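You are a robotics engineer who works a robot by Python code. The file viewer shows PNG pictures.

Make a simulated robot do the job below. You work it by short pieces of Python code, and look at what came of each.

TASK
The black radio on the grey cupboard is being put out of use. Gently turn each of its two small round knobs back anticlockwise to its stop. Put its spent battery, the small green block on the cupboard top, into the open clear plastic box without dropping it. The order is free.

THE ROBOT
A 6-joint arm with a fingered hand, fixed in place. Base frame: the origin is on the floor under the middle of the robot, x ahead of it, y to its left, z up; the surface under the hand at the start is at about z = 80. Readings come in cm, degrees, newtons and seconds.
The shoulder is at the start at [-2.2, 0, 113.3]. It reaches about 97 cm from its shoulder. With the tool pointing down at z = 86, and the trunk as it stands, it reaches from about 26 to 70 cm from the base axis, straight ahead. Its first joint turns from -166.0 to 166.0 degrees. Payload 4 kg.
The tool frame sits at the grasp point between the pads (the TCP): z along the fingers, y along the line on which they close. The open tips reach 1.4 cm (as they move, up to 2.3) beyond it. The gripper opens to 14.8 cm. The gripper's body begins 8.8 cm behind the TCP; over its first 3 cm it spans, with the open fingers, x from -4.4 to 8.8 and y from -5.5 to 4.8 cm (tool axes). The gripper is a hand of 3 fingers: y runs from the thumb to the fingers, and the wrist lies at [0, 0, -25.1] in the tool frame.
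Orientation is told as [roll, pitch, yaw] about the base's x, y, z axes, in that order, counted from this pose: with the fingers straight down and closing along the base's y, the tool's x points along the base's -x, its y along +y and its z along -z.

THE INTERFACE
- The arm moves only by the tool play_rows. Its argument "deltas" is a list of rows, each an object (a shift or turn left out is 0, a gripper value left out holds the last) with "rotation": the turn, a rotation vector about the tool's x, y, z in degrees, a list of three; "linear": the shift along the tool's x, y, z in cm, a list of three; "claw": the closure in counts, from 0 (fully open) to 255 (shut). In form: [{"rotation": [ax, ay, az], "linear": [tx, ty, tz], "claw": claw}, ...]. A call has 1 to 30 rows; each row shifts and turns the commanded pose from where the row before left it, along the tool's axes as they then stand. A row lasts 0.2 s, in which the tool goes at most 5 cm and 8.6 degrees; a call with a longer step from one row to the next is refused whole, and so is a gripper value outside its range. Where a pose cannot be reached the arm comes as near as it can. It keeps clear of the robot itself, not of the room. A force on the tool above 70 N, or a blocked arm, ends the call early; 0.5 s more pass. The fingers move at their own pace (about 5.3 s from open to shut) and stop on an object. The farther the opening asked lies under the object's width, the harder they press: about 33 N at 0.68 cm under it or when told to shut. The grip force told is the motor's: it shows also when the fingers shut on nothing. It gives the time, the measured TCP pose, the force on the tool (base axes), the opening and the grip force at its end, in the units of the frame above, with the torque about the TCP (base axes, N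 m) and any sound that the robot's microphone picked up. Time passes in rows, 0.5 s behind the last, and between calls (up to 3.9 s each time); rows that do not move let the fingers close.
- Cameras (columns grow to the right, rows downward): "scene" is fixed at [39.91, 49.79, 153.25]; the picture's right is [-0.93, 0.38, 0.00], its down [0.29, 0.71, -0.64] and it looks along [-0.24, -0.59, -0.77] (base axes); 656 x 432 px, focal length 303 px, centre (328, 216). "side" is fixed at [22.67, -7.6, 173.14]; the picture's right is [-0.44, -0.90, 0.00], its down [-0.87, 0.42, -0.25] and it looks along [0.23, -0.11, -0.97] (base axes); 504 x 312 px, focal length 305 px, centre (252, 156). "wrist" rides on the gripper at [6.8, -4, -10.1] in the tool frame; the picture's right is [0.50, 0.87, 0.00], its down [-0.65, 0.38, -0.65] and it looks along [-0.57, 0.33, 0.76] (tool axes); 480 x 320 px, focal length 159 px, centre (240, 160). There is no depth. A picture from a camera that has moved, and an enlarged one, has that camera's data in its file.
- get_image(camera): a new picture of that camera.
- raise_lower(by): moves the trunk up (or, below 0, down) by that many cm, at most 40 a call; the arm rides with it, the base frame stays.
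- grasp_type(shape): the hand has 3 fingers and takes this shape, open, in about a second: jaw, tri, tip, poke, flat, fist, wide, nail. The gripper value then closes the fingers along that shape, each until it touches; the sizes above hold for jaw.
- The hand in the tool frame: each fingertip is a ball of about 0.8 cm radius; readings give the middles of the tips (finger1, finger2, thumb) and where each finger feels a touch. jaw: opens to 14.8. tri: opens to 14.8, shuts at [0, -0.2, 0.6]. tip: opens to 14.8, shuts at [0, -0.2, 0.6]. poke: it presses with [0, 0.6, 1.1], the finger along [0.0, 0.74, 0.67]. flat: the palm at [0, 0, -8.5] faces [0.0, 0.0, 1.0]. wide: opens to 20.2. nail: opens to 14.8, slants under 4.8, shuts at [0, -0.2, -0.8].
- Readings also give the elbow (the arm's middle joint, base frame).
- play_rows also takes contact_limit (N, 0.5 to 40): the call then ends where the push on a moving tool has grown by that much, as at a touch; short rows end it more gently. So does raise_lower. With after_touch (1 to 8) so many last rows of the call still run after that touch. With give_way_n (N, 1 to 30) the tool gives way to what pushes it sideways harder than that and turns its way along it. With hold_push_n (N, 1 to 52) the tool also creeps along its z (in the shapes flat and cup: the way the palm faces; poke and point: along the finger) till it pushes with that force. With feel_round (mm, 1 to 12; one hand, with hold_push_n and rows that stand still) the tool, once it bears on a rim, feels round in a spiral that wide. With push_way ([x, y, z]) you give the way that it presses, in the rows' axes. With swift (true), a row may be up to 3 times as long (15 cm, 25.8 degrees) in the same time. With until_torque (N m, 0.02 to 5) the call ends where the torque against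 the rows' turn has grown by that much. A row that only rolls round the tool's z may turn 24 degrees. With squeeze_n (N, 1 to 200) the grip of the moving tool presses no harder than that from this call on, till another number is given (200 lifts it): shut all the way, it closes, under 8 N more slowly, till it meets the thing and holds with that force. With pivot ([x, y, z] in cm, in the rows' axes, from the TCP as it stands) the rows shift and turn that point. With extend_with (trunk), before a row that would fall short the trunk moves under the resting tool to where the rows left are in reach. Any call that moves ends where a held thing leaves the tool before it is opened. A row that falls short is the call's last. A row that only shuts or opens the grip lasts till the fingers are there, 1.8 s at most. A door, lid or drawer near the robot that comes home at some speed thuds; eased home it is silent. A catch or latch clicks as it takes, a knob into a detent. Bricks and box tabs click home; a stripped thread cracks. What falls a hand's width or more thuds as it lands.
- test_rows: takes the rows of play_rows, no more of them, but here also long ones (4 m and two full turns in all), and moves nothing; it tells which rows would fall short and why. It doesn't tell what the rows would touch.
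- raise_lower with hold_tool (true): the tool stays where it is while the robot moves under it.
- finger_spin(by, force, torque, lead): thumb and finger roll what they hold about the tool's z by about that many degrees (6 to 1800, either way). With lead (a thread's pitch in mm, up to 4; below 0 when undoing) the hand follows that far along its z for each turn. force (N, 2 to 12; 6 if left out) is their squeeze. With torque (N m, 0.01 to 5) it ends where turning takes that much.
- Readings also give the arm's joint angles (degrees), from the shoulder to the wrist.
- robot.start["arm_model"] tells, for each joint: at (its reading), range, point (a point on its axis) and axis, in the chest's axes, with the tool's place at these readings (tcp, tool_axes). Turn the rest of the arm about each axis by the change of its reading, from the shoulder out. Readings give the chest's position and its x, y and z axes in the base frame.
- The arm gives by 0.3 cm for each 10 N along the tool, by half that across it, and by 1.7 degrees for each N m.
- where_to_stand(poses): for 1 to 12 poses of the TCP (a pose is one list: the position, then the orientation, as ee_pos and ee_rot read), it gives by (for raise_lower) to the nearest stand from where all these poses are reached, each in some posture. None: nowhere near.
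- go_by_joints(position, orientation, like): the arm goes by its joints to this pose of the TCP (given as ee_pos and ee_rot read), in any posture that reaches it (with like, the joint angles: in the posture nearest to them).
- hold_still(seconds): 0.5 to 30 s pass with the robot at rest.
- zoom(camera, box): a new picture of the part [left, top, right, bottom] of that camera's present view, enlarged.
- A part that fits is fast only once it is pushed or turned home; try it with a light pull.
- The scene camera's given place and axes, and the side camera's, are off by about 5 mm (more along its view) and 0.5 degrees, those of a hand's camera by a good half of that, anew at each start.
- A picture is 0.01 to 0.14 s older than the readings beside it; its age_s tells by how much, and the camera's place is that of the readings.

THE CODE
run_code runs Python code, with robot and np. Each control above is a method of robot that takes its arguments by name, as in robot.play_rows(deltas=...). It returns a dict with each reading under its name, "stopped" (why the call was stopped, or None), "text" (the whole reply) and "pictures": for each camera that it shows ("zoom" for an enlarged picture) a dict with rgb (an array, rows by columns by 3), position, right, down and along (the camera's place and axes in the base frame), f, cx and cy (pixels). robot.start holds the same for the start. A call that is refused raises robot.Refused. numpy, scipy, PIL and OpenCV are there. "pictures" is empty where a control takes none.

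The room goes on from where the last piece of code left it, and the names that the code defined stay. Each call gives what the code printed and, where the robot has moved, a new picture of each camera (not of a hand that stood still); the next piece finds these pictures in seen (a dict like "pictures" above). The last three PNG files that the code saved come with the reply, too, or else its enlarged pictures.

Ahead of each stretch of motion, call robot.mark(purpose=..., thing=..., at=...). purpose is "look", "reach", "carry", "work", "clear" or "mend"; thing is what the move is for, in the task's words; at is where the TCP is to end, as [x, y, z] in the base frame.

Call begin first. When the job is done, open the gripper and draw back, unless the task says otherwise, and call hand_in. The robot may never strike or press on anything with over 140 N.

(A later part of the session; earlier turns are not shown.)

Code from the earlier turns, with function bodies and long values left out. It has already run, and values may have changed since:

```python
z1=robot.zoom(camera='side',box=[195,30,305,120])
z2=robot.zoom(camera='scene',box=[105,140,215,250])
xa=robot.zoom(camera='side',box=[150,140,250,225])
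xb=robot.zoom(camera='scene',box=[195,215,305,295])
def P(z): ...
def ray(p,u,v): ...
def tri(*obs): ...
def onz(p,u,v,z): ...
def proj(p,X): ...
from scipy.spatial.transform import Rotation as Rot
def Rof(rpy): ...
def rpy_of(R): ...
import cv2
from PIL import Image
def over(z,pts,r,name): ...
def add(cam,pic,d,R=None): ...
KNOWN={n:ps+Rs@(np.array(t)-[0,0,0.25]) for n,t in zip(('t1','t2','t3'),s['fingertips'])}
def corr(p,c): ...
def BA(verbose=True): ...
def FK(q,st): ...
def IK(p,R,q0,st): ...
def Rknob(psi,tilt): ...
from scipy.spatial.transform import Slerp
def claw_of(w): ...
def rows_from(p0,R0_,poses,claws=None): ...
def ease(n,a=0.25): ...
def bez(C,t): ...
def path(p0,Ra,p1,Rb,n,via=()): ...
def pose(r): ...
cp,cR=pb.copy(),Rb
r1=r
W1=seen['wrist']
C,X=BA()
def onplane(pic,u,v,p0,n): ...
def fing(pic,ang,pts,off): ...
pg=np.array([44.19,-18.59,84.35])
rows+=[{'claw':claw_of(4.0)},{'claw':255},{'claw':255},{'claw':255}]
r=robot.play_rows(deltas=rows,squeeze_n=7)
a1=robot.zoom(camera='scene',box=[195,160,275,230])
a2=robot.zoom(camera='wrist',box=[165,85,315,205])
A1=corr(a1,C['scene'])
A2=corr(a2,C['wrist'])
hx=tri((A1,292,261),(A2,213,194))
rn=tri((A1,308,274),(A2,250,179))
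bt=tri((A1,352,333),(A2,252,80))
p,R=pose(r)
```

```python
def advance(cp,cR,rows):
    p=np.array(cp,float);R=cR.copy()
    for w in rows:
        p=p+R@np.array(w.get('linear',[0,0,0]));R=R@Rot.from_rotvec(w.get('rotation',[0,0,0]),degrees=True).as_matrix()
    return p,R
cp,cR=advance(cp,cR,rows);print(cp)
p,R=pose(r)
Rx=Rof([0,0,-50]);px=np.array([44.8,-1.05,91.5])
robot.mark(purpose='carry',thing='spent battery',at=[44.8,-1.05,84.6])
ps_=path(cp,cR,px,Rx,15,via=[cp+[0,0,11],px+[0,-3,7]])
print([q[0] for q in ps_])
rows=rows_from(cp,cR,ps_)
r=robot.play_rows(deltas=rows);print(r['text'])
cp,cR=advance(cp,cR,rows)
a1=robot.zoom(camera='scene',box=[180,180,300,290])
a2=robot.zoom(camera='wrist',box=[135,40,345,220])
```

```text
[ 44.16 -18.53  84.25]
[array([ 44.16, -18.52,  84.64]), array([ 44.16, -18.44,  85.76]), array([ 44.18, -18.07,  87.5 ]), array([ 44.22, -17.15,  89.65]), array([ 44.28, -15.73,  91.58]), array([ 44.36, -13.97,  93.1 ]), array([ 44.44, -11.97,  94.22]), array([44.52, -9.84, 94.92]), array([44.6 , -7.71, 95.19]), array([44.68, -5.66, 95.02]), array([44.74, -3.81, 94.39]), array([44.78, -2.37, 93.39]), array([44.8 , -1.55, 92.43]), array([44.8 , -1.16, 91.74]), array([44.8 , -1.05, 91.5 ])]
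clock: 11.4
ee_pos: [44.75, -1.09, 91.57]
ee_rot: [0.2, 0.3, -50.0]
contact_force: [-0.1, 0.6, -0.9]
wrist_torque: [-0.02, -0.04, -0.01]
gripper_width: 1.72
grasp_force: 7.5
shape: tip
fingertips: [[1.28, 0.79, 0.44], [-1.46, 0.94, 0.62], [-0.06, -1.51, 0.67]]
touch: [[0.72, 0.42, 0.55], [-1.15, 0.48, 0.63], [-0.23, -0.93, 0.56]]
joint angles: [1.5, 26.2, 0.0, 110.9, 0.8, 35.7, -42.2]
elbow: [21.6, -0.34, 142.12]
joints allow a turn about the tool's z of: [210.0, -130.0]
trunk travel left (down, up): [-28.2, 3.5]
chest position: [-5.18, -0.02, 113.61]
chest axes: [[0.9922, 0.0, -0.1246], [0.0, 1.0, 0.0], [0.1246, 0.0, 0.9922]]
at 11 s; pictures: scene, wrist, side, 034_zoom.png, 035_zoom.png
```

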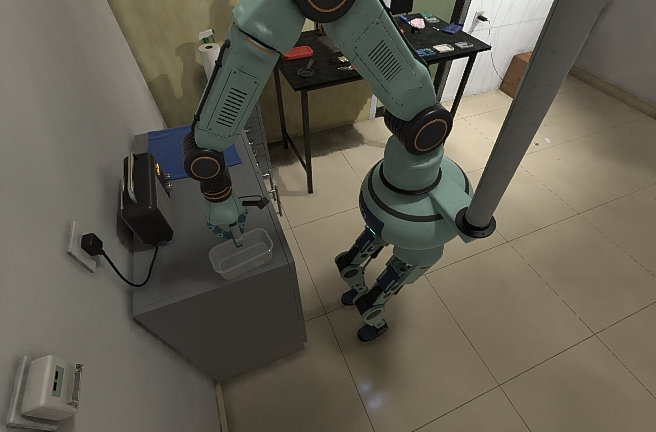

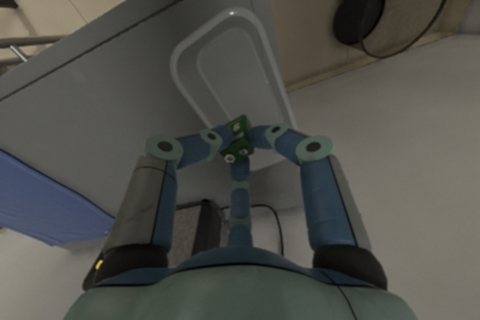

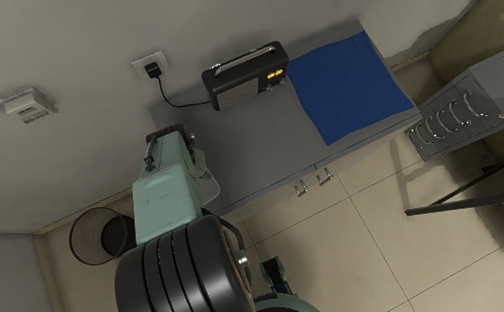

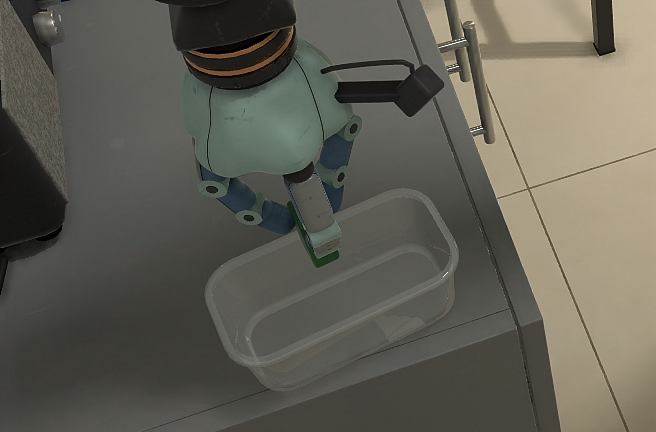

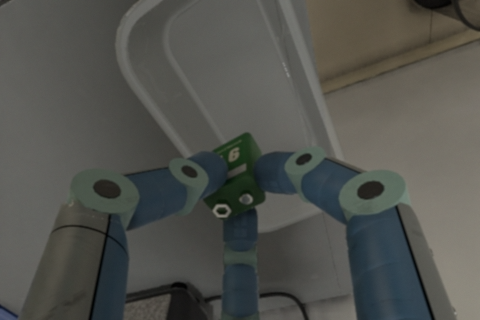

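```python
A2=corr(a2,C['wrist']);A1=corr(a1,C['scene'])
e1=np.array([np.cos(np.radians(10)),np.sin(np.radians(10)),0]);e2=np.array([-e1[1],e1[0],0])
p,R=pose(r)
for z in (85.4,85.7,86):
    print(z)
    for nm,pic,pts in [('w -y inner',A2,[(134,68),(187,153)]),('w -y outer',A2,[(123,75),(170,141)]),('w +y inner',A2,[(280,5),(320,125)]),('w +y outer',A2,[(292,5),(328,120)]),('s -y outer',A1,[(232,262),(380,192)]),('s +y outer',A1,[(285,359),(430,283)])]:
        print('  ',nm,[np.array([(onz(pic,*q,z)-p)@e1,(onz(pic,*q,z)-p)@e2]) for q in pts])
print([np.array([(onz(A2,*q,80.3)-p)@e1,(onz(A2,*q,80.3)-p)@e2]) for q in [(174,60),(218,135)]])
```

```text
85.4
   w -y inner [array([-6.13, -2.92]), array([-0.71, -3.51])]
   w -y outer [array([-6.17, -3.67]), array([-1.91, -3.92])]
   w +y inner [array([-4.75,  4.89]), array([1.78, 4.55])]
   w +y outer [array([-4.47,  5.37]), array([1.72, 5.07])]
   s -y outer [array([ 5.58, -3.89]), array([-5.4 , -4.13])]
   s +y outer [array([5.13, 5.23]), array([-5.21,  4.85])]
85.7
   w -y inner [array([-6.14, -2.79]), array([-0.82, -3.37])]
   w -y outer [array([-6.18, -3.53]), array([-2.  , -3.78])]
   w +y inner [array([-4.79,  4.87]), array([1.62, 4.54])]
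   w +y outer [array([-4.52,  5.34]), array([1.56, 5.05])]
   s -y outer [array([ 5.57, -3.64]), array([-5.36, -3.89])]
   s +y outer [array([5.13, 5.43]), array([-5.17,  5.06])]
86
   w -y inner [array([-6.16, -2.67]), array([-0.93, -3.24])]
   w -y outer [array([-6.19, -3.4 ]), array([-2.09, -3.64])]
   w +y inner [array([-4.83,  4.84]), array([1.46, 4.52])]
   w +y outer [array([-4.56,  5.31]), array([1.41, 5.02])]
   s -y outer [array([ 5.56, -3.4 ]), array([-5.32, -3.65])]
   s +y outer [array([5.12, 5.63]), array([-5.13,  5.26])]
[array([-4.94, -2.29]), array([ 1.14, -2.63])]
at 11 s; pictures: none, as the robot has not moved
```

```python
tgt=cp-0.15*e2
zs=[91.0,90.0,88.8,87.6,86.6,85.9,85.4,85.1,84.9,84.75,84.6,84.48,84.36,84.24,84.12]
ps_=[(np.r_[(cp+(tgt-cp)*min(1,(i+1)/3))[:2],z],cR) for i,z in enumerate(zs)]
rows=rows_from(cp,cR,ps_)
r=robot.play_rows(deltas=rows,contact_limit=2.5);print(r['text'])
a1=robot.zoom(camera='scene',box=[195,205,285,290])
a2=robot.zoom(camera='wrist',box=[135,60,345,220])
```

```text
clock: 15.6
ee_pos: [44.76, -1.16, 84.69]
ee_rot: [0.2, 0.3, -50.0]
contact_force: [0.1, -0.4, 1.7]
wrist_torque: [0.05, 0.0, 0.02]
gripper_width: 1.75
grasp_force: 6.8
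shape: tip
fingertips: [[1.28, 0.79, 0.44], [-1.46, 0.94, 0.62], [-0.06, -1.51, 0.67]]
touch: [[0.8, 0.52, 0.45], [-1.12, 0.44, 0.63], [-0.3, -0.98, 0.6]]
joint angles: [1.6, 34.5, 0.0, 110.8, 1.0, 27.4, -42.5]
elbow: [25.47, -0.84, 138.65]
joints allow a turn about the tool's z of: [210.0, -130.0]
trunk travel left (down, up): [-28.2, 3.5]
chest position: [-5.19, -0.02, 113.61]
chest axes: [[0.9922, 0.0, -0.1245], [0.0, 1.0, 0.0], [0.1245, 0.0, 0.9922]]
stopped in row 14: the force on the tool changed by as much as was asked; the commanded pose now lies on the row's line, as far along as the tool got
at 16 s; pictures: scene, wrist, side, 038_zoom.png, 039_zoom.png
```

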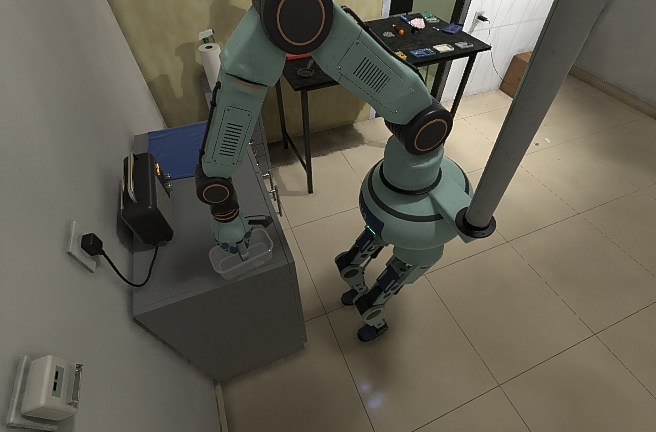

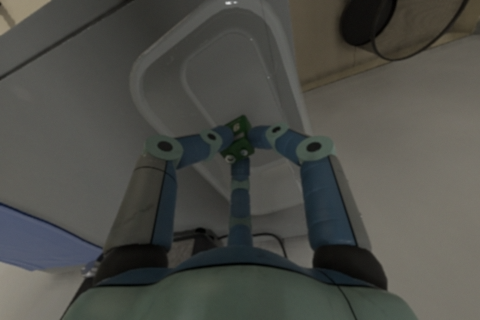

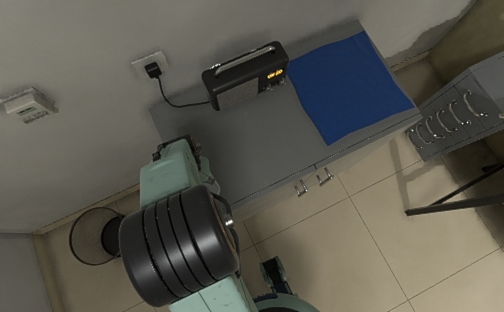

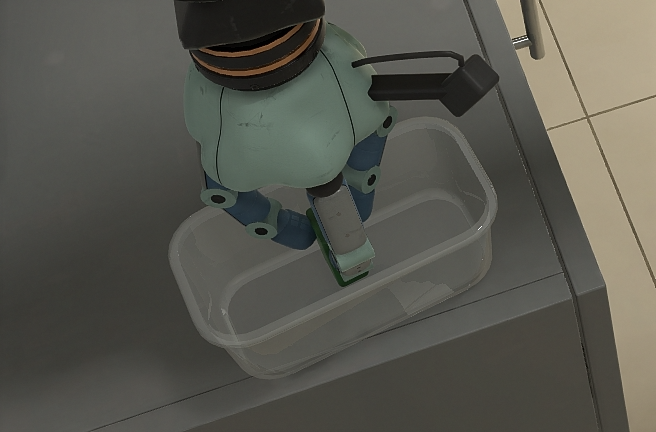

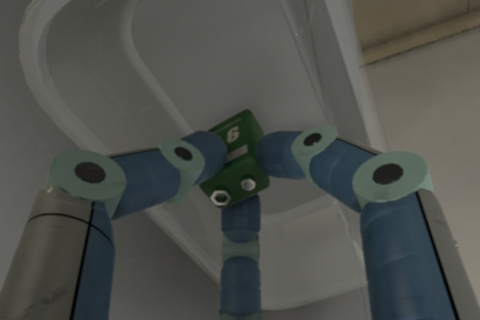

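```python
p,R=pose(r)
robot.mark(purpose='clear',thing='spent battery',at=[44.8,-1.2,90.5])
r=robot.play_rows(deltas=[{'claw':209},{'claw':209}]);print(r['text'])
if not r.get('touch') or all(t is None or len(t)==0 for t in r['touch']):
    r=robot.play_rows(deltas=[{'linear':[0,0,-d]} for d in (0.4,0.8,1.3,1.6,1.2,0.5)]);print(r['text'])
a1=robot.zoom(camera='scene',box=[195,205,285,290])
a2=robot.zoom(camera='wrist',box=[135,40,345,220])
```

```text
clock: 17.0
ee_pos: [44.75, -1.17, 84.64]
ee_rot: [0.1, 0.1, -50.0]
contact_force: [0.1, 0.2, 0.8]
mean force: [0.1, 0.04, 0.71]
wrist_torque: [0.0, 0.01, -0.01]
gripper_width: 2.63
grasp_force: 0.1
shape: tip
fingertips: [[1.66, 1.03, 0.55], [-1.76, 1.15, 0.52], [0.01, -2.07, 0.67]]
touch: [[4.2, 2.38, -1.28], -, -]
joint angles: [1.6, 34.6, 0.0, 110.8, 1.1, 27.4, -42.6]
elbow: [25.47, -0.84, 138.65]
joints allow a turn about the tool's z of: [210.0, -130.0]
trunk travel left (down, up): [-28.2, 3.5]
chest position: [-5.18, -0.02, 113.61]
chest axes: [[0.9922, 0.0, -0.1246], [0.0, 1.0, 0.0], [0.1246, 0.0, 0.9922]]
at 17 s; pictures: scene, wrist, side, 042_zoom.png, 043_zoom.png
```

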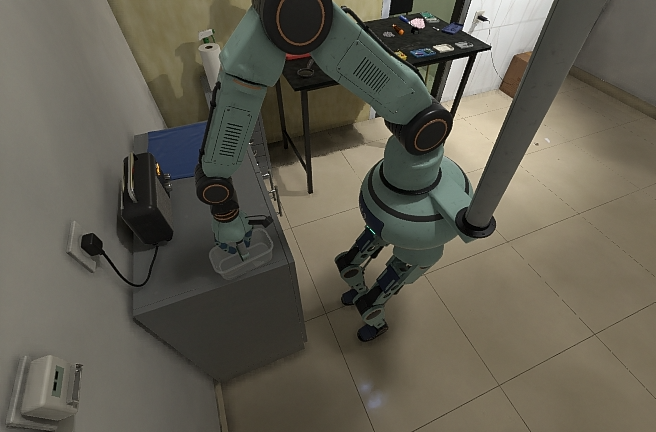

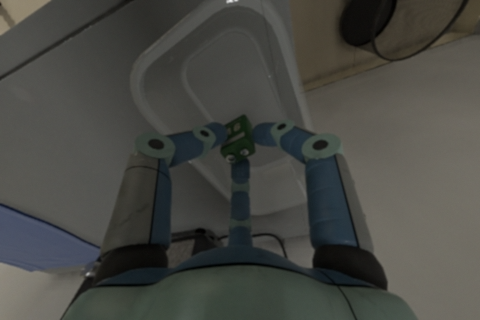

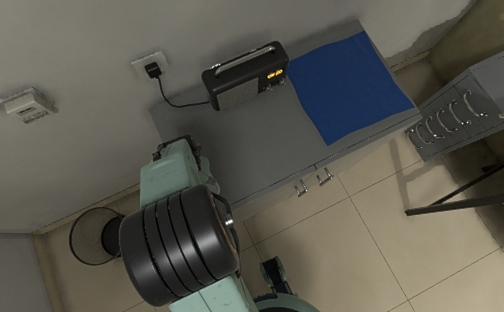

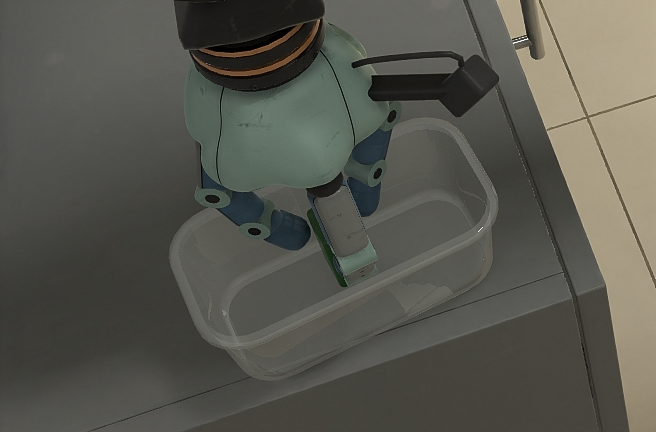

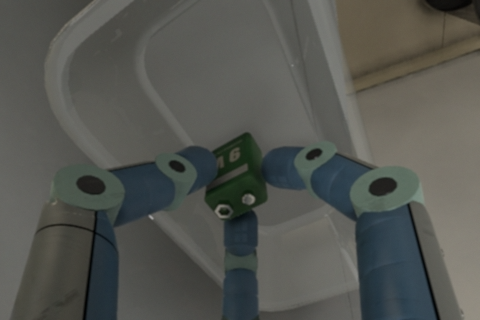

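```python
p,R=pose(r)
cp=np.array([44.83,-1.2,84.6]);cR=Rof([0,0,-50])
RkL=Rknob(-165,5);kL=np.array([60.3,-32.12,85.6])
pre=kL-4.0*RkL[:,2]
n=30
ts=ease(n,0.22)
ctrl=[cp,cp+[0,0,14],cp+[0,0,15],np.array([48,-26,98]),np.array([50,-32.1,88.5]),pre]
sl=Slerp([0,1],Rot.from_matrix([cR,RkL]))
tr=np.r_[np.zeros(5),ease(23,0.2),1,1]
ps_=[(bez(ctrl,t),sl(min(1,u)).as_matrix()) for t,u in zip(ts,tr)]
q=np.array(r['joint angles'])
def hand_pts(p,R,rm=5.5):
    L=[[6.8,-4,-10.1]]
    for a in (30,150,270):
        e=np.array([np.cos(np.radians(a)),np.sin(np.radians(a)),0])
        L+=[e*(rm-2.7)+[0,0,.6],e*(rm-1.2)+[0,0,-1.2],e*rm+[0,0,-4.3],e*3.8+[0,0,-8.5]]
    return p+np.array(L)@R.T
for a,b in ps_:
    q,e=IK(a,b,q,r);h=hand_pts(a,b);print(a,q,'low %.1f maxx %.1f'%(h[:,2].min()-1.1,h[:,0].max()+1.1),FK(q,r)[2][5])
rows=rows_from(cp,cR,ps_,[None]*7+[claw_of(3.7)]*23)
print(max(np.linalg.norm(w['rotation']) for w in rows),max(np.linalg.norm(w['linear']) for w in rows))
print(robot.test_rows(deltas=rows)['text'])
```

```text
[44.83 -1.2  84.83] [  1.43  34.35   0.   110.88   0.38  27.62 -41.76] low 83.1 maxx 51.1 [ 44.83  -1.2  109.89]
[44.83 -1.2  85.48] [  1.43  33.51   0.   110.96   0.38  28.37 -41.75] low 83.8 maxx 51.1 [ 44.83  -1.2  110.55]
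[44.83 -1.21 86.53] [  1.44  32.2    0.   111.06   0.36  29.59 -41.75] low 84.8 maxx 51.1 [ 44.83  -1.2  111.6 ]
[44.83 -1.23 87.89] [  1.48  30.52   0.   111.11   0.36  31.21 -41.77] low 86.2 maxx 51.1 [ 44.84  -1.23 112.95]
[44.85 -1.32 89.46] [  1.59  28.64   0.   111.05   0.36  33.16 -41.88] low 87.8 maxx 51.1 [ 44.85  -1.31 114.53]
[44.87 -1.53 91.14] [  2.13  26.58   0.   111.09   1.33  34.9  -42.67] low 89.4 maxx 51.1 [ 44.74  -1.74 116.2 ]
[44.93 -1.98 92.8 ] [  3.51  24.4    0.   111.45   4.16  35.92 -44.7 ] low 91.0 maxx 51.0 [ 44.38  -2.82 117.84]
[45.03 -2.7  94.15] [  5.78  22.47   0.   112.2    8.97  36.01 -48.09] low 92.2 maxx 50.9 [ 43.74  -4.56 119.11]
[45.17 -3.7  95.2 ] [  8.95  20.88   0.   113.33  16.13  35.44 -53.21] low 93.1 maxx 50.7 [ 42.77  -6.92 119.94]
[45.36 -4.97 95.97] [ 13.    19.76   0.   114.83  26.09  34.71 -60.53] low 93.7 maxx 50.4 [ 41.41  -9.81 120.25]
[45.59 -6.52 96.48] [ 17.35  19.4    0.   116.13  36.78  34.79 -68.72] low 94.0 maxx 50.0 [ 39.97 -12.83 120.08]
[45.87 -8.31 96.76] [ 21.82  19.84   0.   117.09  47.35  35.86 -76.96] low 94.1 maxx 49.7 [ 38.5  -15.88 119.49]
[ 46.19 -10.31  96.81] [ 26.27  21.08   0.   117.63  57.17  37.91 -84.51] low 94.0 maxx 49.7 [ 37.02 -18.92 118.49]
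[ 46.57 -12.47  96.65] [ 30.56  23.08   0.   117.72  65.87  40.76 -90.87] low 93.7 maxx 49.7 [ 35.57 -21.87 117.13]
[ 46.99 -14.74  96.31] [ 34.53  25.76   0.   117.34  73.4   44.17 -95.87] low 93.3 maxx 49.9 [ 34.18 -24.68 115.43]
[ 47.46 -17.07  95.8 ] [ 38.08  28.98   0.   116.51  79.93  47.91 -99.53] low 92.8 maxx 50.2 [ 32.86 -27.27 113.45]
[ 47.97 -19.4   95.14] [  41.14   32.63    0.    115.31   85.73   51.8  -102.03] low 92.1 maxx 50.6 [ 31.66 -29.6  111.21]
[ 48.54 -21.66  94.34] [  43.63   36.55    0.    113.8    91.08   55.7  -103.55] low 91.3 maxx 51.1 [ 30.6  -31.6  108.77]
[ 49.15 -23.81  93.43] [  45.55   40.63    0.    112.09   96.24   59.54 -104.27] low 90.4 maxx 51.7 [ 29.71 -33.21 106.16]
[ 49.82 -25.78  92.43] [  46.86   44.76    0.    110.28  101.41   63.28 -104.33] low 89.5 maxx 52.4 [ 29.02 -34.39 103.45]
[ 50.54 -27.54  91.36] [  47.57   48.82    0.    108.46  106.74   66.89 -103.87] low 88.5 maxx 53.1 [ 28.54 -35.11 100.68]
[ 51.34 -29.03  90.27] [  47.65   52.74    0.    106.7   112.37   70.38 -102.94] low 87.5 maxx 53.8 [ 28.32 -35.34  97.92]
[ 52.21 -30.24  89.18] [  47.1    56.46    0.    105.07  118.37   73.75 -101.59] low 86.1 maxx 54.6 [ 28.37 -35.08  95.23]
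[ 53.15 -31.13  88.16] [ 45.94  59.83   0.   103.58 124.69  76.9  -99.85] low 84.6 maxx 55.4 [ 28.71 -34.36  92.71]
[ 54.02 -31.66  87.36] [ 44.56  62.35   0.   102.29 129.97  79.15 -98.13] low 83.3 maxx 56.1 [ 29.26 -33.53  90.83]
[ 54.79 -31.94  86.77] [ 43.27  64.12   0.   101.17 134.01  80.56 -96.65] low 82.4 maxx 56.8 [ 29.89 -32.78  89.51]
[ 55.43 -32.06  86.38] [ 42.27  65.25   0.   100.19 136.64  81.19 -95.61] low 81.8 maxx 57.4 [ 30.47 -32.28  88.69]
[ 55.91 -32.11  86.12] [ 41.71  65.86   0.    99.33 137.7   81.13 -95.09] low 81.5 maxx 57.8 [ 30.94 -32.11  88.31]
[ 56.21 -32.12  85.99] [ 41.48  66.13   0.    98.73 137.91  80.85 -94.91] low 81.4 maxx 58.1 [ 31.24 -32.12  88.17]
[ 56.32 -32.12  85.95] [ 41.39  66.22   0.    98.53 137.97  80.75 -94.85] low 81.3 maxx 58.2 [ 31.34 -32.12  88.13]
7.232304589930283 2.473444300759905
every row is in reach
fingertips at the last pose, as now bent (base frame): [[57.0, -32.7, 87.9], [56.8, -33.7, 84.6], [56.9, -30.1, 85.5]]
at 17 s; pictures: scene, wrist, side
```

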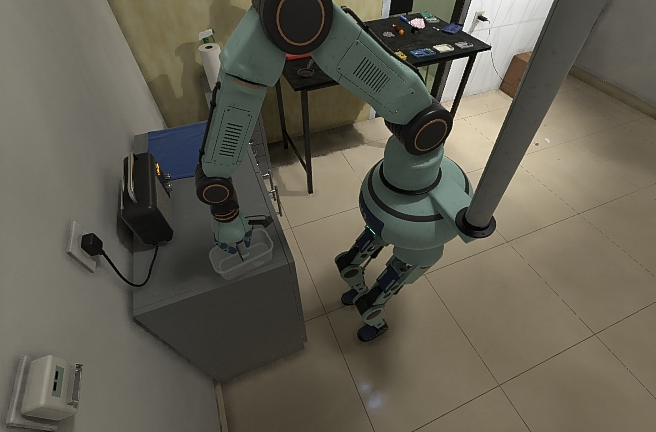

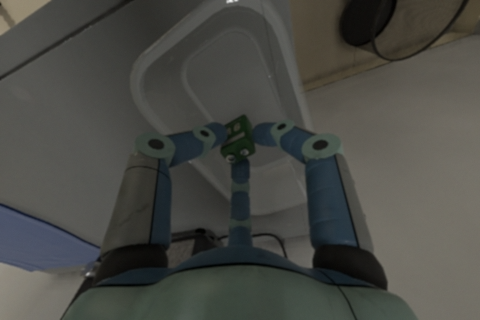

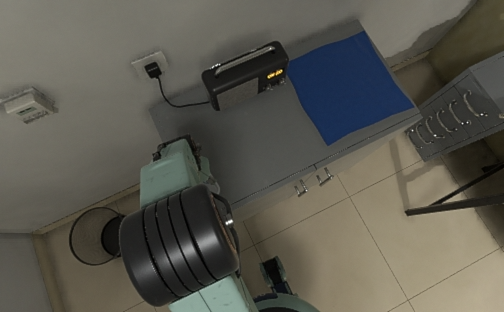

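```python
robot.mark(purpose='clear',thing='spent battery',at=[44.8,-1.2,89.6])
rows=[{'linear':[0,0,-d]} for d in (0.4,0.9,1.3,1.4,1.0)]
r=robot.play_rows(deltas=rows);print(r['stopped'],r['ee_pos'],r.get('touch'),r['contact_force'])
cp,cR=advance(cp,cR,rows)
assert r['stopped'] is None and 'touch:' not in r['text']
robot.mark(purpose='reach',thing='left knob of the radio',at=kL.tolist())
n=26
ctrl=[cp,cp+[0,-3,7],np.array([48,-24,97]),np.array([50,-32.1,88.5]),pre]
tr=np.r_[ease(24,0.2),1,1]
ps_=[(bez(ctrl,t),sl(min(1,u)).as_matrix()) for t,u in zip(ease(n,0.22),tr)]
low=[hand_pts(a,b)[:,2].min()-1.1 for a,b in ps_];print(np.array(low))
assert min(low)>81 and min(l for l,(a,b) in zip(low,ps_) if a[1]>-14)>87
rows=rows_from(cp,cR,ps_,claw_of(3.7))
r=robot.play_rows(deltas=rows);print(r['text'])
cp,cR=advance(cp,cR,rows)
a1=robot.zoom(camera='scene',box=[140,125,280,215])
a2=robot.zoom(camera='wrist',box=[180,100,300,190])
a3=robot.zoom(camera='side',box=[250,65,330,135])
```

```text
None [44.8, -1.33, 89.69] None [-0.2, 0.0, 0.5]
[88.   88.27 88.71 89.26 89.87 90.5  90.99 91.31 91.45 91.44 91.28 90.99
 90.57 90.05 89.45 88.72 87.94 87.08 85.86 84.49 83.29 82.42 81.85 81.54
 81.39 81.35]
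clock: 23.8
ee_pos: [56.47, -32.14, 86.04]
ee_rot: [70.7, 74.3, -108.6]
contact_force: [-1.0, 0.1, -0.6]
wrist_torque: [0.01, -0.02, -0.01]
gripper_width: 3.76
grasp_force: 0.2
shape: tip
fingertips: [[2.29, 1.37, 0.65], [-2.26, 1.31, 0.61], [-0.07, -2.74, 0.55]]
joint angles: [41.3, 66.1, 0.0, 98.6, 138.1, 80.5, -94.7]
elbow: [26.22, -23.67, 121.48]
joints allow a turn about the tool's z of: [260.0, -70.0]
trunk travel left (down, up): [-28.2, 3.5]
chest position: [-5.17, -0.02, 113.61]
chest axes: [[0.9922, 0.0, -0.1246], [0.0, 1.0, 0.0], [0.1246, 0.0, 0.9922]]
at 24 s; pictures: scene, wrist, side, 049_zoom.png, 050_zoom.png, 051_zoom.png
```

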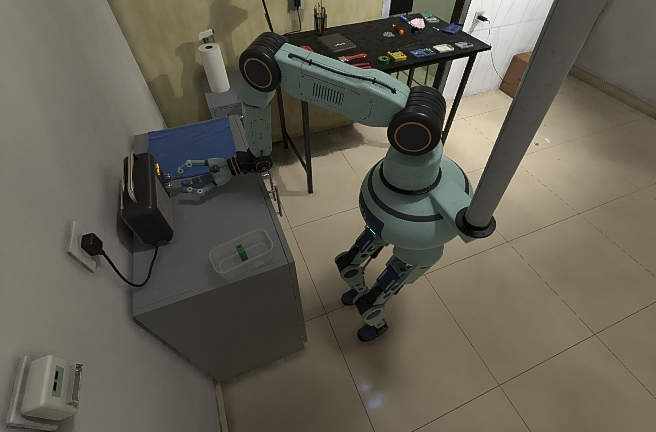

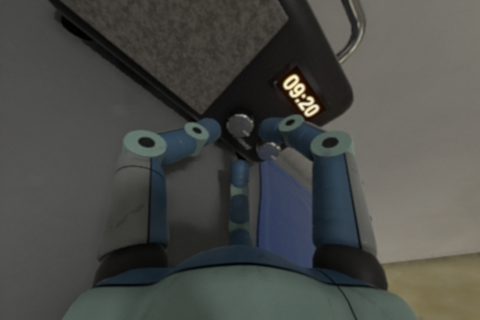

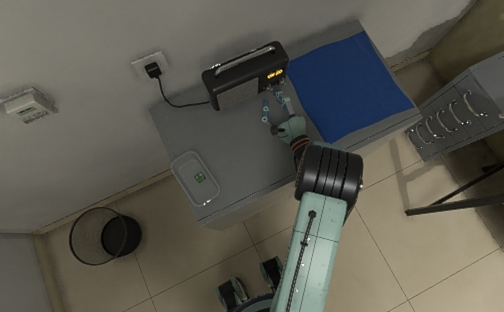

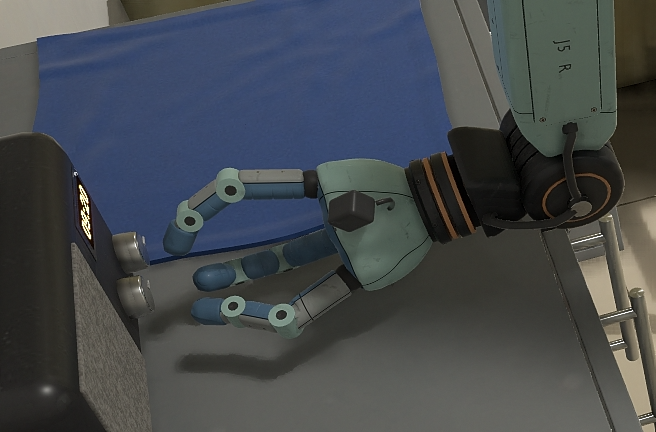

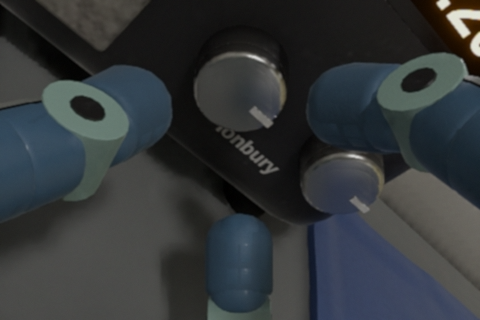

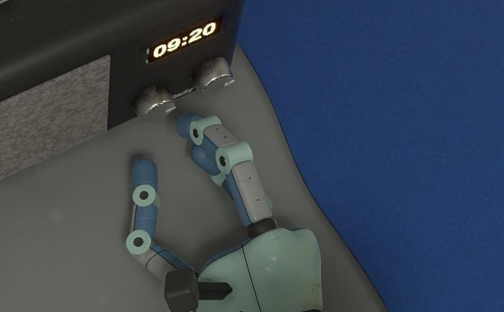

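```python
r3=r;W3=seen['wrist'];K0=a2
p,R=pose(r)
add('wrist',a2,dict(kL=(239.5,92),kR=(342,183),mL=(261,117),mR=(359.5,205)))
add('wrist',W3,dict(gBR=(202,114.5),gTR=(288,19)))
for nm,t in zip(('u1','u2','u3'),r['fingertips']):
    t=np.array(t);e=np.r_[t[:2]/np.linalg.norm(t[:2]),0]
    KNOWN[nm]=p+R@(t+0.13*e-[0,0,0.15])
add('wrist',a2,dict(u1=(346,104),u2=(240,243),u3=(132,105)))
add('scene',a1,dict(u1=(177,242),u2=(206,278),u3=(204,311)))
add('side',a3,dict(u1=(189,127),u3=(143,166)))
C,X=BA()
A2=corr(a2,C['wrist'])
im=A2['rgb'].copy()
for k in ('kL','kR'):
    for dx in (0,1.5):
        pts=np.array([proj(A2,X[k]+[dx,1.22*np.cos(t),1.22*np.sin(t)]) for t in np.linspace(0,6.283,40)])
        cv2.polylines(im,[np.round(pts).astype(np.int32)],True,(255,0,0) if dx==0 else (0,255,0),1)
Image.fromarray(im).resize((960,640)).save('o1.png')
def markang(pic,c,m,k):
    A=corr(pic,C['wrist']);n=np.array([1.,0,0])
    a=onplane(A,*c,X[k],n);b=onplane(A,*m,X[k]-[0.1,0,0],n);d=b-a
    return np.degrees(np.arctan2(-d[1],d[2])),a
print(markang(a2,(239.5,92),(261,117),'kL'),markang(a2,(342,183),(359.5,205),'kR'))
print(cp,p,Rot.from_matrix(R@cR.T).as_rotvec(degrees=True))
```

```text
rms 0.6019094278617314 max 2.8522288875501243
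{'scene': array([-0.08, -0.03,  0.26, -0.11, -0.16, -0.03]), 'side': array([ 0.07, -0.06,  0.2 ,  0.18,  0.21,  0.06]), 'wrist': array([-0.04,  0.19,  0.01,  0.17,  0.34,  0.02])}
bb [ 43.07 -18.13  80.11]
cc [33.89  4.65 79.59]
cs [33.98  3.13 80.01]
dBL [ 61.7  -31.76  90.57]
dBR [ 61.7  -37.21  90.6 ]
dTL [ 61.84 -31.81  92.63]
dTR [ 61.73 -37.22  92.75]
gBL [ 61.84 -15.86  83.05]
gBR [ 61.6  -28.97  83.29]
gTL [ 61.85 -15.84  93.85]
gTR [ 61.81 -28.9   93.76]
hex [ 44.56 -19.42  84.97]
kL [ 60.33 -32.15  85.82]
kR [ 60.35 -36.76  85.83]
mL [ 60.15 -33.07  85.79]
mR [ 60.16 -37.71  85.8 ]
rnd [ 44.01 -18.26  84.93]
(np.float64(94.96380551901619), array([ 60.33, -32.14,  85.84])) (np.float64(96.3150282760666), array([ 60.35, -36.73,  85.86]))
[ 56.32 -32.12  85.95] [ 56.47 -32.14  86.04] [0.14 0.13 0.02]
at 24 s; pictures: o1.png
```

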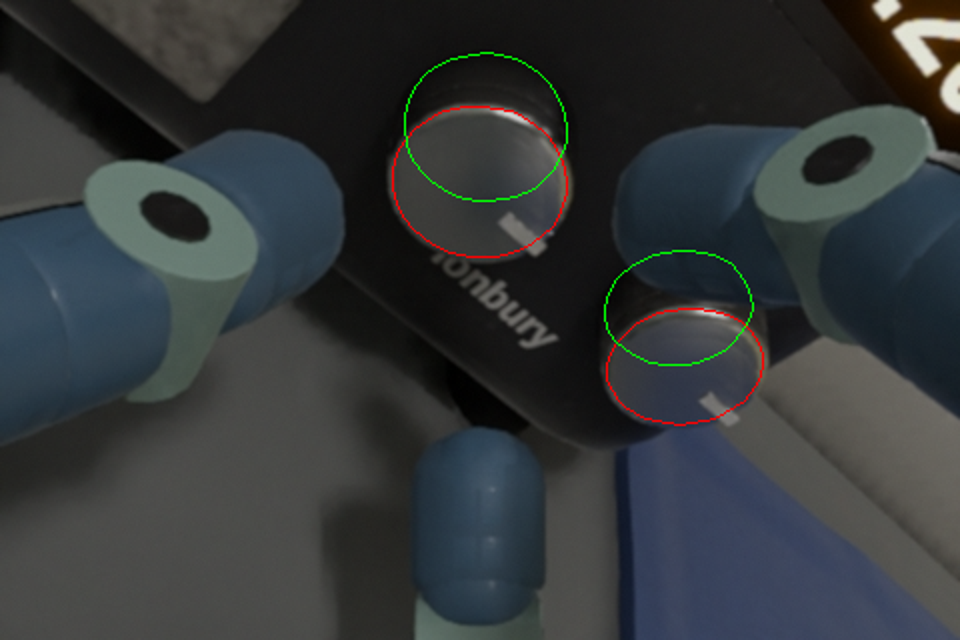

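```python
p,R=pose(r)
gL=np.array([60.2,-32.15,85.83])
robot.mark(purpose='reach',thing='left knob of the radio',at=gL.tolist())
rows=rows_from(p,cR,path(p,cR,gL,cR,8))
r=robot.play_rows(deltas=rows,contact_limit=3);print(r['text'])
cp,cR=advance(cp,cR,rows)
def look():
    global a1,a2,a3
    a1=robot.zoom(camera='scene',box=[145,150,215,205])
    a2=robot.zoom(camera='wrist',box=[180,110,300,200])
    a3=robot.zoom(camera='side',box=[250,68,305,113])
look()
```

```text
clock: 26.0
ee_pos: [60.05, -32.17, 85.86]
ee_rot: [70.9, 74.2, -108.4]
contact_force: [-0.1, -0.6, -0.3]
wrist_torque: [-0.01, -0.01, 0.02]
gripper_width: 3.76
grasp_force: 0.1
shape: tip
fingertips: [[2.29, 1.37, 0.65], [-2.26, 1.31, 0.61], [-0.07, -2.74, 0.55]]
joint angles: [38.6, 67.4, 0.0, 92.6, 140.1, 76.5, -92.3]
elbow: [27.08, -22.55, 120.64]
joints allow a turn about the tool's z of: [260.0, -80.0]
trunk travel left (down, up): [-28.2, 3.5]
chest position: [-5.18, -0.02, 113.61]
chest axes: [[0.9922, 0.0, -0.1246], [0.0, 1.0, 0.0], [0.1246, 0.0, 0.9922]]
at 26 s; pictures: scene, wrist, side, 054_zoom.png, 055_zoom.png, 056_zoom.png
```

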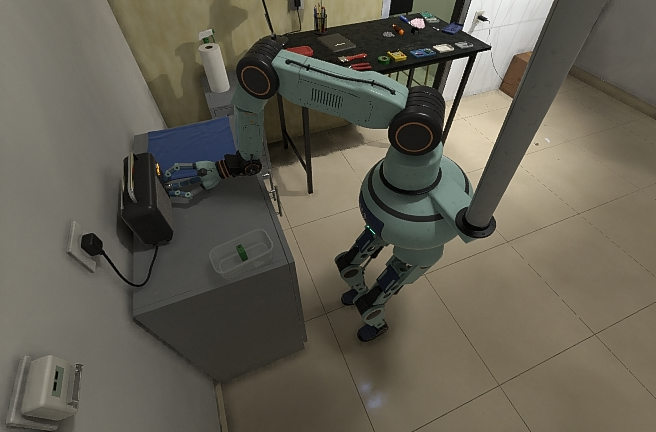

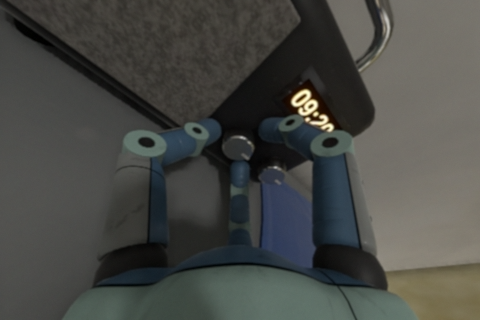

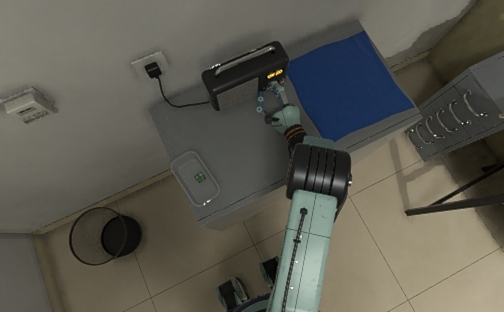

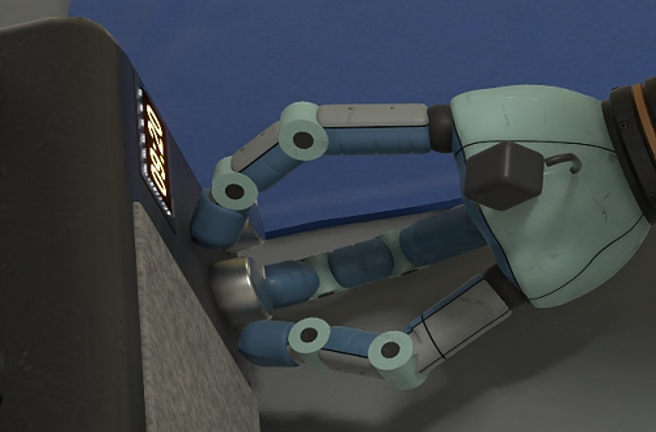

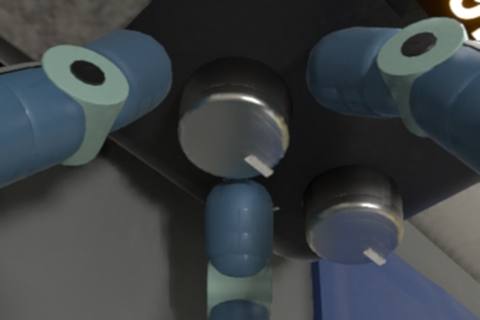

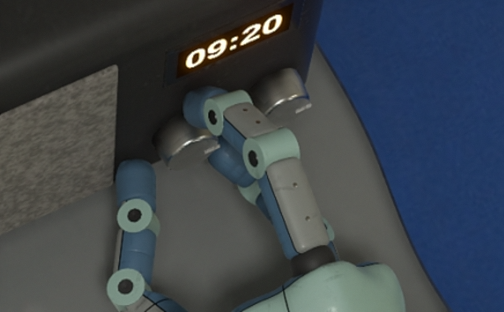

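```python
r4=r;p,R=pose(r)
A1=corr(a1,C['scene']);A2=corr(a2,C['wrist']);A3=corr(a3,C['side'])
print(proj(A2,X['kL']),proj(A2,X['kR']),proj(A2,X['mL']),proj(A2,X['mR']))
print(markang(a2,(234,138),(259,165),'kL'),markang(a2,(355,234),(374,256),'kR'))
print('knob in tool',R.T@(X['kL']-p), R.T@(markang(a2,(234,138),(259,165),'kL')[1]-p))
for t in r['fingertips']:
    t=np.array(t);e=np.r_[t[:2]/np.linalg.norm(t[:2]),0];T=p+R@(t+0.13*e-[0,0,0.15])
    print(p+R@t,proj(A1,T),proj(A2,T),proj(A3,T))
print(tri((A1,214,226),(A2,345,69),(A3,203,106)),tri((A1,262,342),(A2,133,70),(A3,135,172)))
```

```text
[234.5  133.43] [355.5  230.47] [260.71 161.24] [376.24 253.19]
(np.float64(95.46497906688931), array([ 60.33, -32.24,  85.72])) (np.float64(96.2549832147025), array([ 60.35, -36.87,  85.73]))
knob in tool [-0.01 -0.03  0.28] [-0.13  0.03  0.29]
[ 60.93 -32.9   88.36] [218.12 228.68] [346.85  77.76] [206.6  109.07]
[ 60.49 -34.02  83.97] [274.22 289.58] [235.79 213.1 ] [227.38 155.42]
[ 60.53 -29.54  85.04] [270.34 347.07] [119.63  79.54] [136.66 184.25]
(array([ 60.89, -32.83,  88.64]), array([0.09, 0.08, 0.03])) (array([ 60.7 , -29.55,  85.26]), array([0.1 , 0.04, 0.13]))
at 26 s; pictures: none, as the robot has not moved
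```

```python
rows=[{'linear':[-0.04,0,0.1],'claw':claw_of(3.1)},{'linear':[-0.03,0,0.1]}]
r=robot.play_rows(deltas=rows,contact_limit=3);print(r['text'])
cp,cR=advance(cp,cR,rows)
robot.mark(purpose='work',thing='left knob of the radio',at=r['ee_pos'])
r=robot.finger_spin(by=-40,force=5,torque=0.06);print(r['text'])
look()
```

```text
clock: 26.9
ee_pos: [60.27, -32.17, 85.75]
ee_rot: [70.9, 74.2, -108.4]
contact_force: [-1.2, 0.1, 0.5]
wrist_torque: [0.0, -0.05, 0.03]
gripper_width: 2.98
grasp_force: 0.2
shape: tip
fingertips: [[1.94, 1.18, 0.6], [-1.96, 1.19, 0.62], [0.02, -2.39, 0.6]]
touch: [[2.12, 0.74, 1.54], -, -]
joint angles: [38.5, 67.6, 0.0, 92.3, 140.3, 76.3, -92.2]
elbow: [27.01, -22.65, 120.28]
joints allow a turn about the tool's z of: [260.0, -80.0]
trunk travel left (down, up): [-28.2, 3.5]
chest position: [-5.2, -0.02, 113.61]
chest axes: [[0.9922, 0.0, -0.1244], [0.0, 1.0, 0.0], [0.1244, 0.0, 0.9922]]
clock: 38.0
ee_pos: [60.02, -32.25, 85.92]
ee_rot: [85.0, 21.4, -91.8]
contact_force: [-0.4, 1.4, 1.3]
mean force: [-0.6, 0.44, -1.2]
wrist_torque: [-0.03, 0.0, -0.01]
gripper_width: 3.09
grasp_force: 0.1
shape: tip
fingertips: [[2.01, 1.08, 0.58], [-1.96, 1.19, 0.62], [-0.03, -2.44, 0.65]]
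touch: [-, [-3.23, 1.68, 0.4], -]
joint angles: [38.8, 67.8, 0.0, 92.4, 140.0, 77.1, -145.9]
elbow: [26.99, -22.61, 120.39]
trunk travel left (down, up): [-28.2, 3.5]
chest position: [-5.19, -0.01, 113.61]
chest axes: [[0.9922, 0.0, -0.1245], [0.0, 1.0, -0.0001], [0.1245, 0.0001, 0.9922]]
fingers rolled: -40.0
strokes: 2
at 38 s; pictures: scene, wrist, side, 060_zoom.png, 061_zoom.png, 062_zoom.png
```

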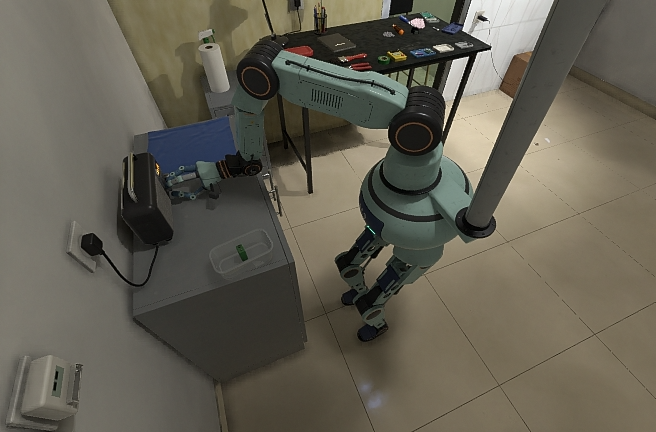

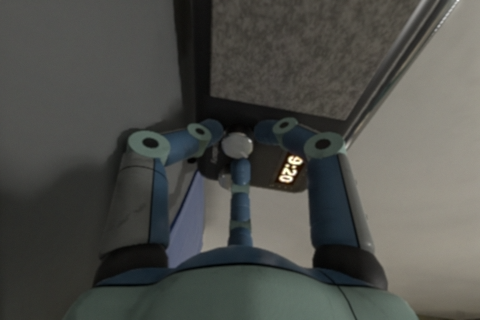

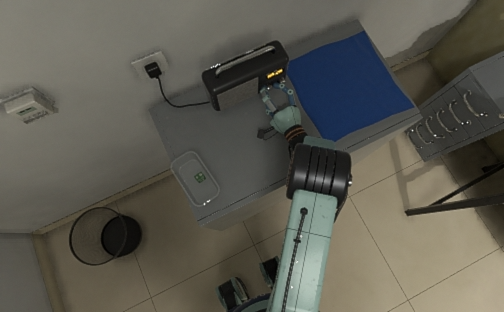

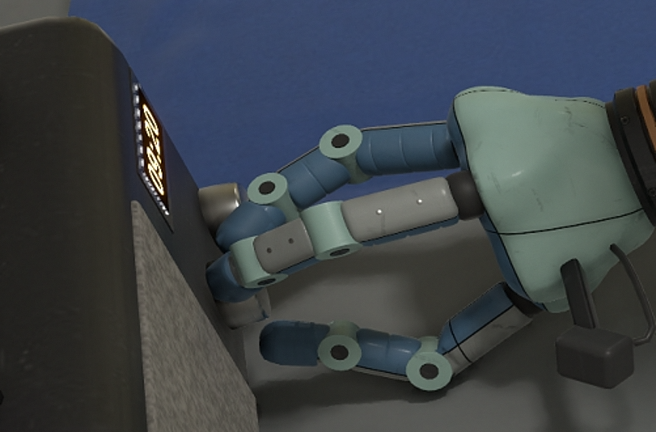

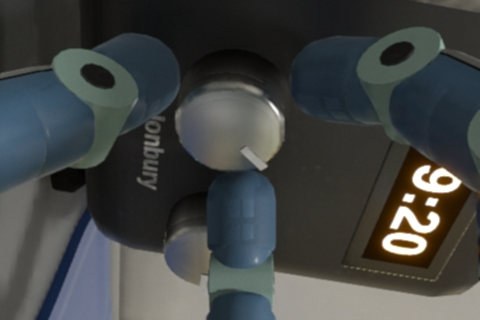

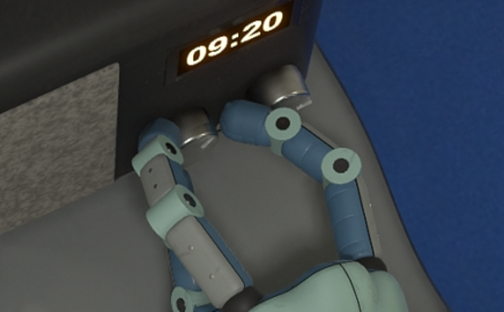

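```python
r5=r;p,R=pose(r)
def shift(pa,pb,box):
    a=cv2.cvtColor(P(pa)['rgb'],cv2.COLOR_RGB2GRAY).astype(np.float32);b=cv2.cvtColor(P(pb)['rgb'],cv2.COLOR_RGB2GRAY).astype(np.float32)
    l,t,rr,bt=box;m=cv2.matchTemplate(b,a[t:bt,l:rr],cv2.TM_CCOEFF_NORMED);_,v,_,(x,y)=cv2.minMaxLoc(m)
    f=lambda u,c,w:(u-w)/(2*(u-2*c+w))
    return np.array([x+f(*m[y,x-1:x+2])-l,y+f(*m[y-1:y+2,x])-t])
def radio_shift():
    n1=robot.zoom(camera='side',box=[195,30,305,120]);n2=robot.zoom(camera='scene',box=[105,140,215,250])
    out={}
    for nm,Q in [('display',(X['dTL']+X['dBR'])/2),('gTL',X['gTL']),('gBL',X['gBL'])]:
        S1=corr(z1,C['side']);S2=corr(z2,C['scene']);u=proj(S1,Q);v=proj(S2,Q)
        bx=lambda u,h:[int(u[0]-h),int(u[1]-h),int(u[0]+h),int(u[1]+h)]
        d1=shift(z1,n1,bx(u,16));d2=shift(z2,n2,bx(v,20))
        out[nm]=tri((S1,*(u+d1)),(S2,*(v+d2)))[0]-Q;print(nm,d1,d2,out[nm])
    return out
sh=radio_shift()
A2=corr(a2,C['wrist'])
print('knob',onplane(A2,230,128,X['kL']+sh['display'],np.array([1.,0,0])),p)
Wn=corr(seen['wrist'],C['wrist'])
fing(Wn,30,[(322,144)],[1.1]);fing(Wn,270,[(149,143)],[1.1])
print('roll',Rot.from_matrix(cR.T@R).as_rotvec(degrees=True),'toolz',R[:,2])
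b1=robot.zoom(camera='side',box=[255,62,305,102])
```

```text
display [ 0.02 -1.23] [-1.82 -1.11] [ 0.07 -0.02  0.11]
gTL [ 1.17 -0.04] [ 0.15 -1.76] [-0.05 -0.08  0.06]
gBL [1.09 0.  ] [ 0.6  -0.98] [-0.04 -0.09 -0.01]
knob [ 60.4  -31.97  85.65] [ 60.02 -32.25  85.92]
  radial 5.21 z -3.98
  radial 5.55 z -4.14
roll [ -0.22   0.29 -53.53] toolz [ 1.    0.   -0.08]
at 38 s; pictures: 064_zoom.png, 065_zoom.png, 066_zoom.png
```

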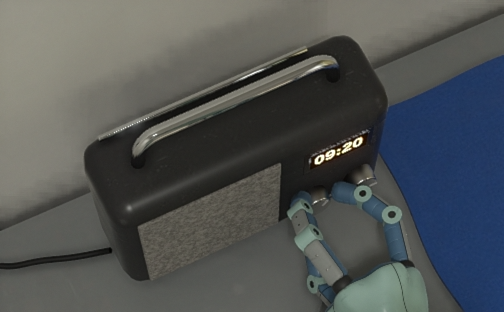

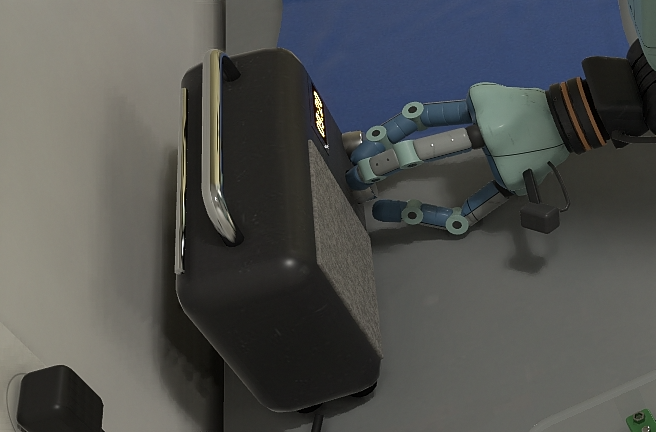

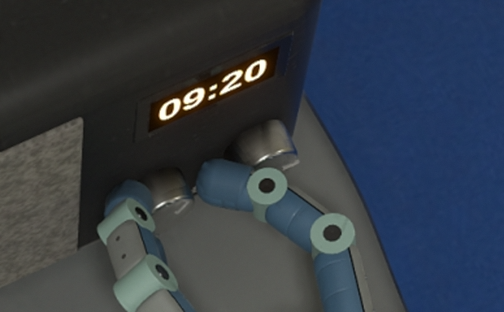

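```python
A1=corr(a1,C['scene']);B1=corr(b1,C['side']);A2=corr(a2,C['wrist'])
def intool(x,ang):
    e=np.array([np.cos(np.radians(ang)),np.sin(np.radians(ang)),0]);n=np.array([-e[1],e[0],0]);t=R.T@(x[0]-p)
    return np.array([t@e,t@n,t[2]]),x[1]
print('f2 mid',intool(tri((A1,342,141),(B1,332,233)),150))
print('f2 dist',intool(tri((A1,267,187),(B1,266,186)),150))
print('th mid',intool(tri((A1,428,371),(Wn,149,143)),270),tri((A1,428,371),(Wn,149,143))[0])
print('th dist',intool(tri((A1,339,352),(A2,97,76)),270))
print('f1 mid',intool(tri((A1,339,251),(Wn,322,144),(B1,162,276)),30))
print('f1 dist',intool(tri((A1,266,281),(A2,397,53),(B1,139,213)),30))
print('mark',tri((A2,254,158),(B1,183,207)), R.T@(tri((A2,254,158),(B1,183,207))[0]-p))
Sd=corr(seen['side'],C['side'])
print('cloth edge',[onz(Sd,*q,80.2) for q in [(290,78),(297,96),(304,111),(316,127),(327,146)]])
print('cloth edge',[onz(corr(z2,C['scene']),*q,80.1) for q in [(376,158),(470,140),(530,123),(650,97)]])
```

```text
f2 mid (array([ 5.08, -1.05, -4.23]), array([0.03, 0.03]))
f2 dist (array([ 3.83, -1.08, -1.07]), array([0.01, 0.01]))
th mid (array([ 5.41,  1.12, -4.22]), array([0.13, 0.13])) [ 55.43 -29.23  81.66]
th dist (array([ 3.47,  1.05, -1.43]), array([0.12, 0.12]))
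f1 mid (array([ 4.79, -0.37, -3.83]), array([0.49, 0.66, 0.87]))
f1 dist (array([ 3.55, -0.36, -0.58]), array([0.5 , 0.63, 0.81]))
mark (array([ 60.32, -32.8 ,  86.33]), array([0.11, 0.11])) [-0.36  0.61  0.27]
cloth edge [array([ 63.63, -42.16,  80.2 ]), array([ 56.75, -41.16,  80.2 ]), array([ 51.01, -40.71,  80.2 ]), array([ 44.43, -41.55,  80.2 ]), array([ 37.3 , -41.59,  80.2 ])]
cloth edge [array([ 61.53, -42.26,  80.1 ]), array([ 53.52, -41.54,  80.1 ]), array([ 48.19, -41.82,  80.1 ]), array([ 37.3 , -41.28,  80.1 ])]
at 38 s; pictures: none, as the robot has not moved
```

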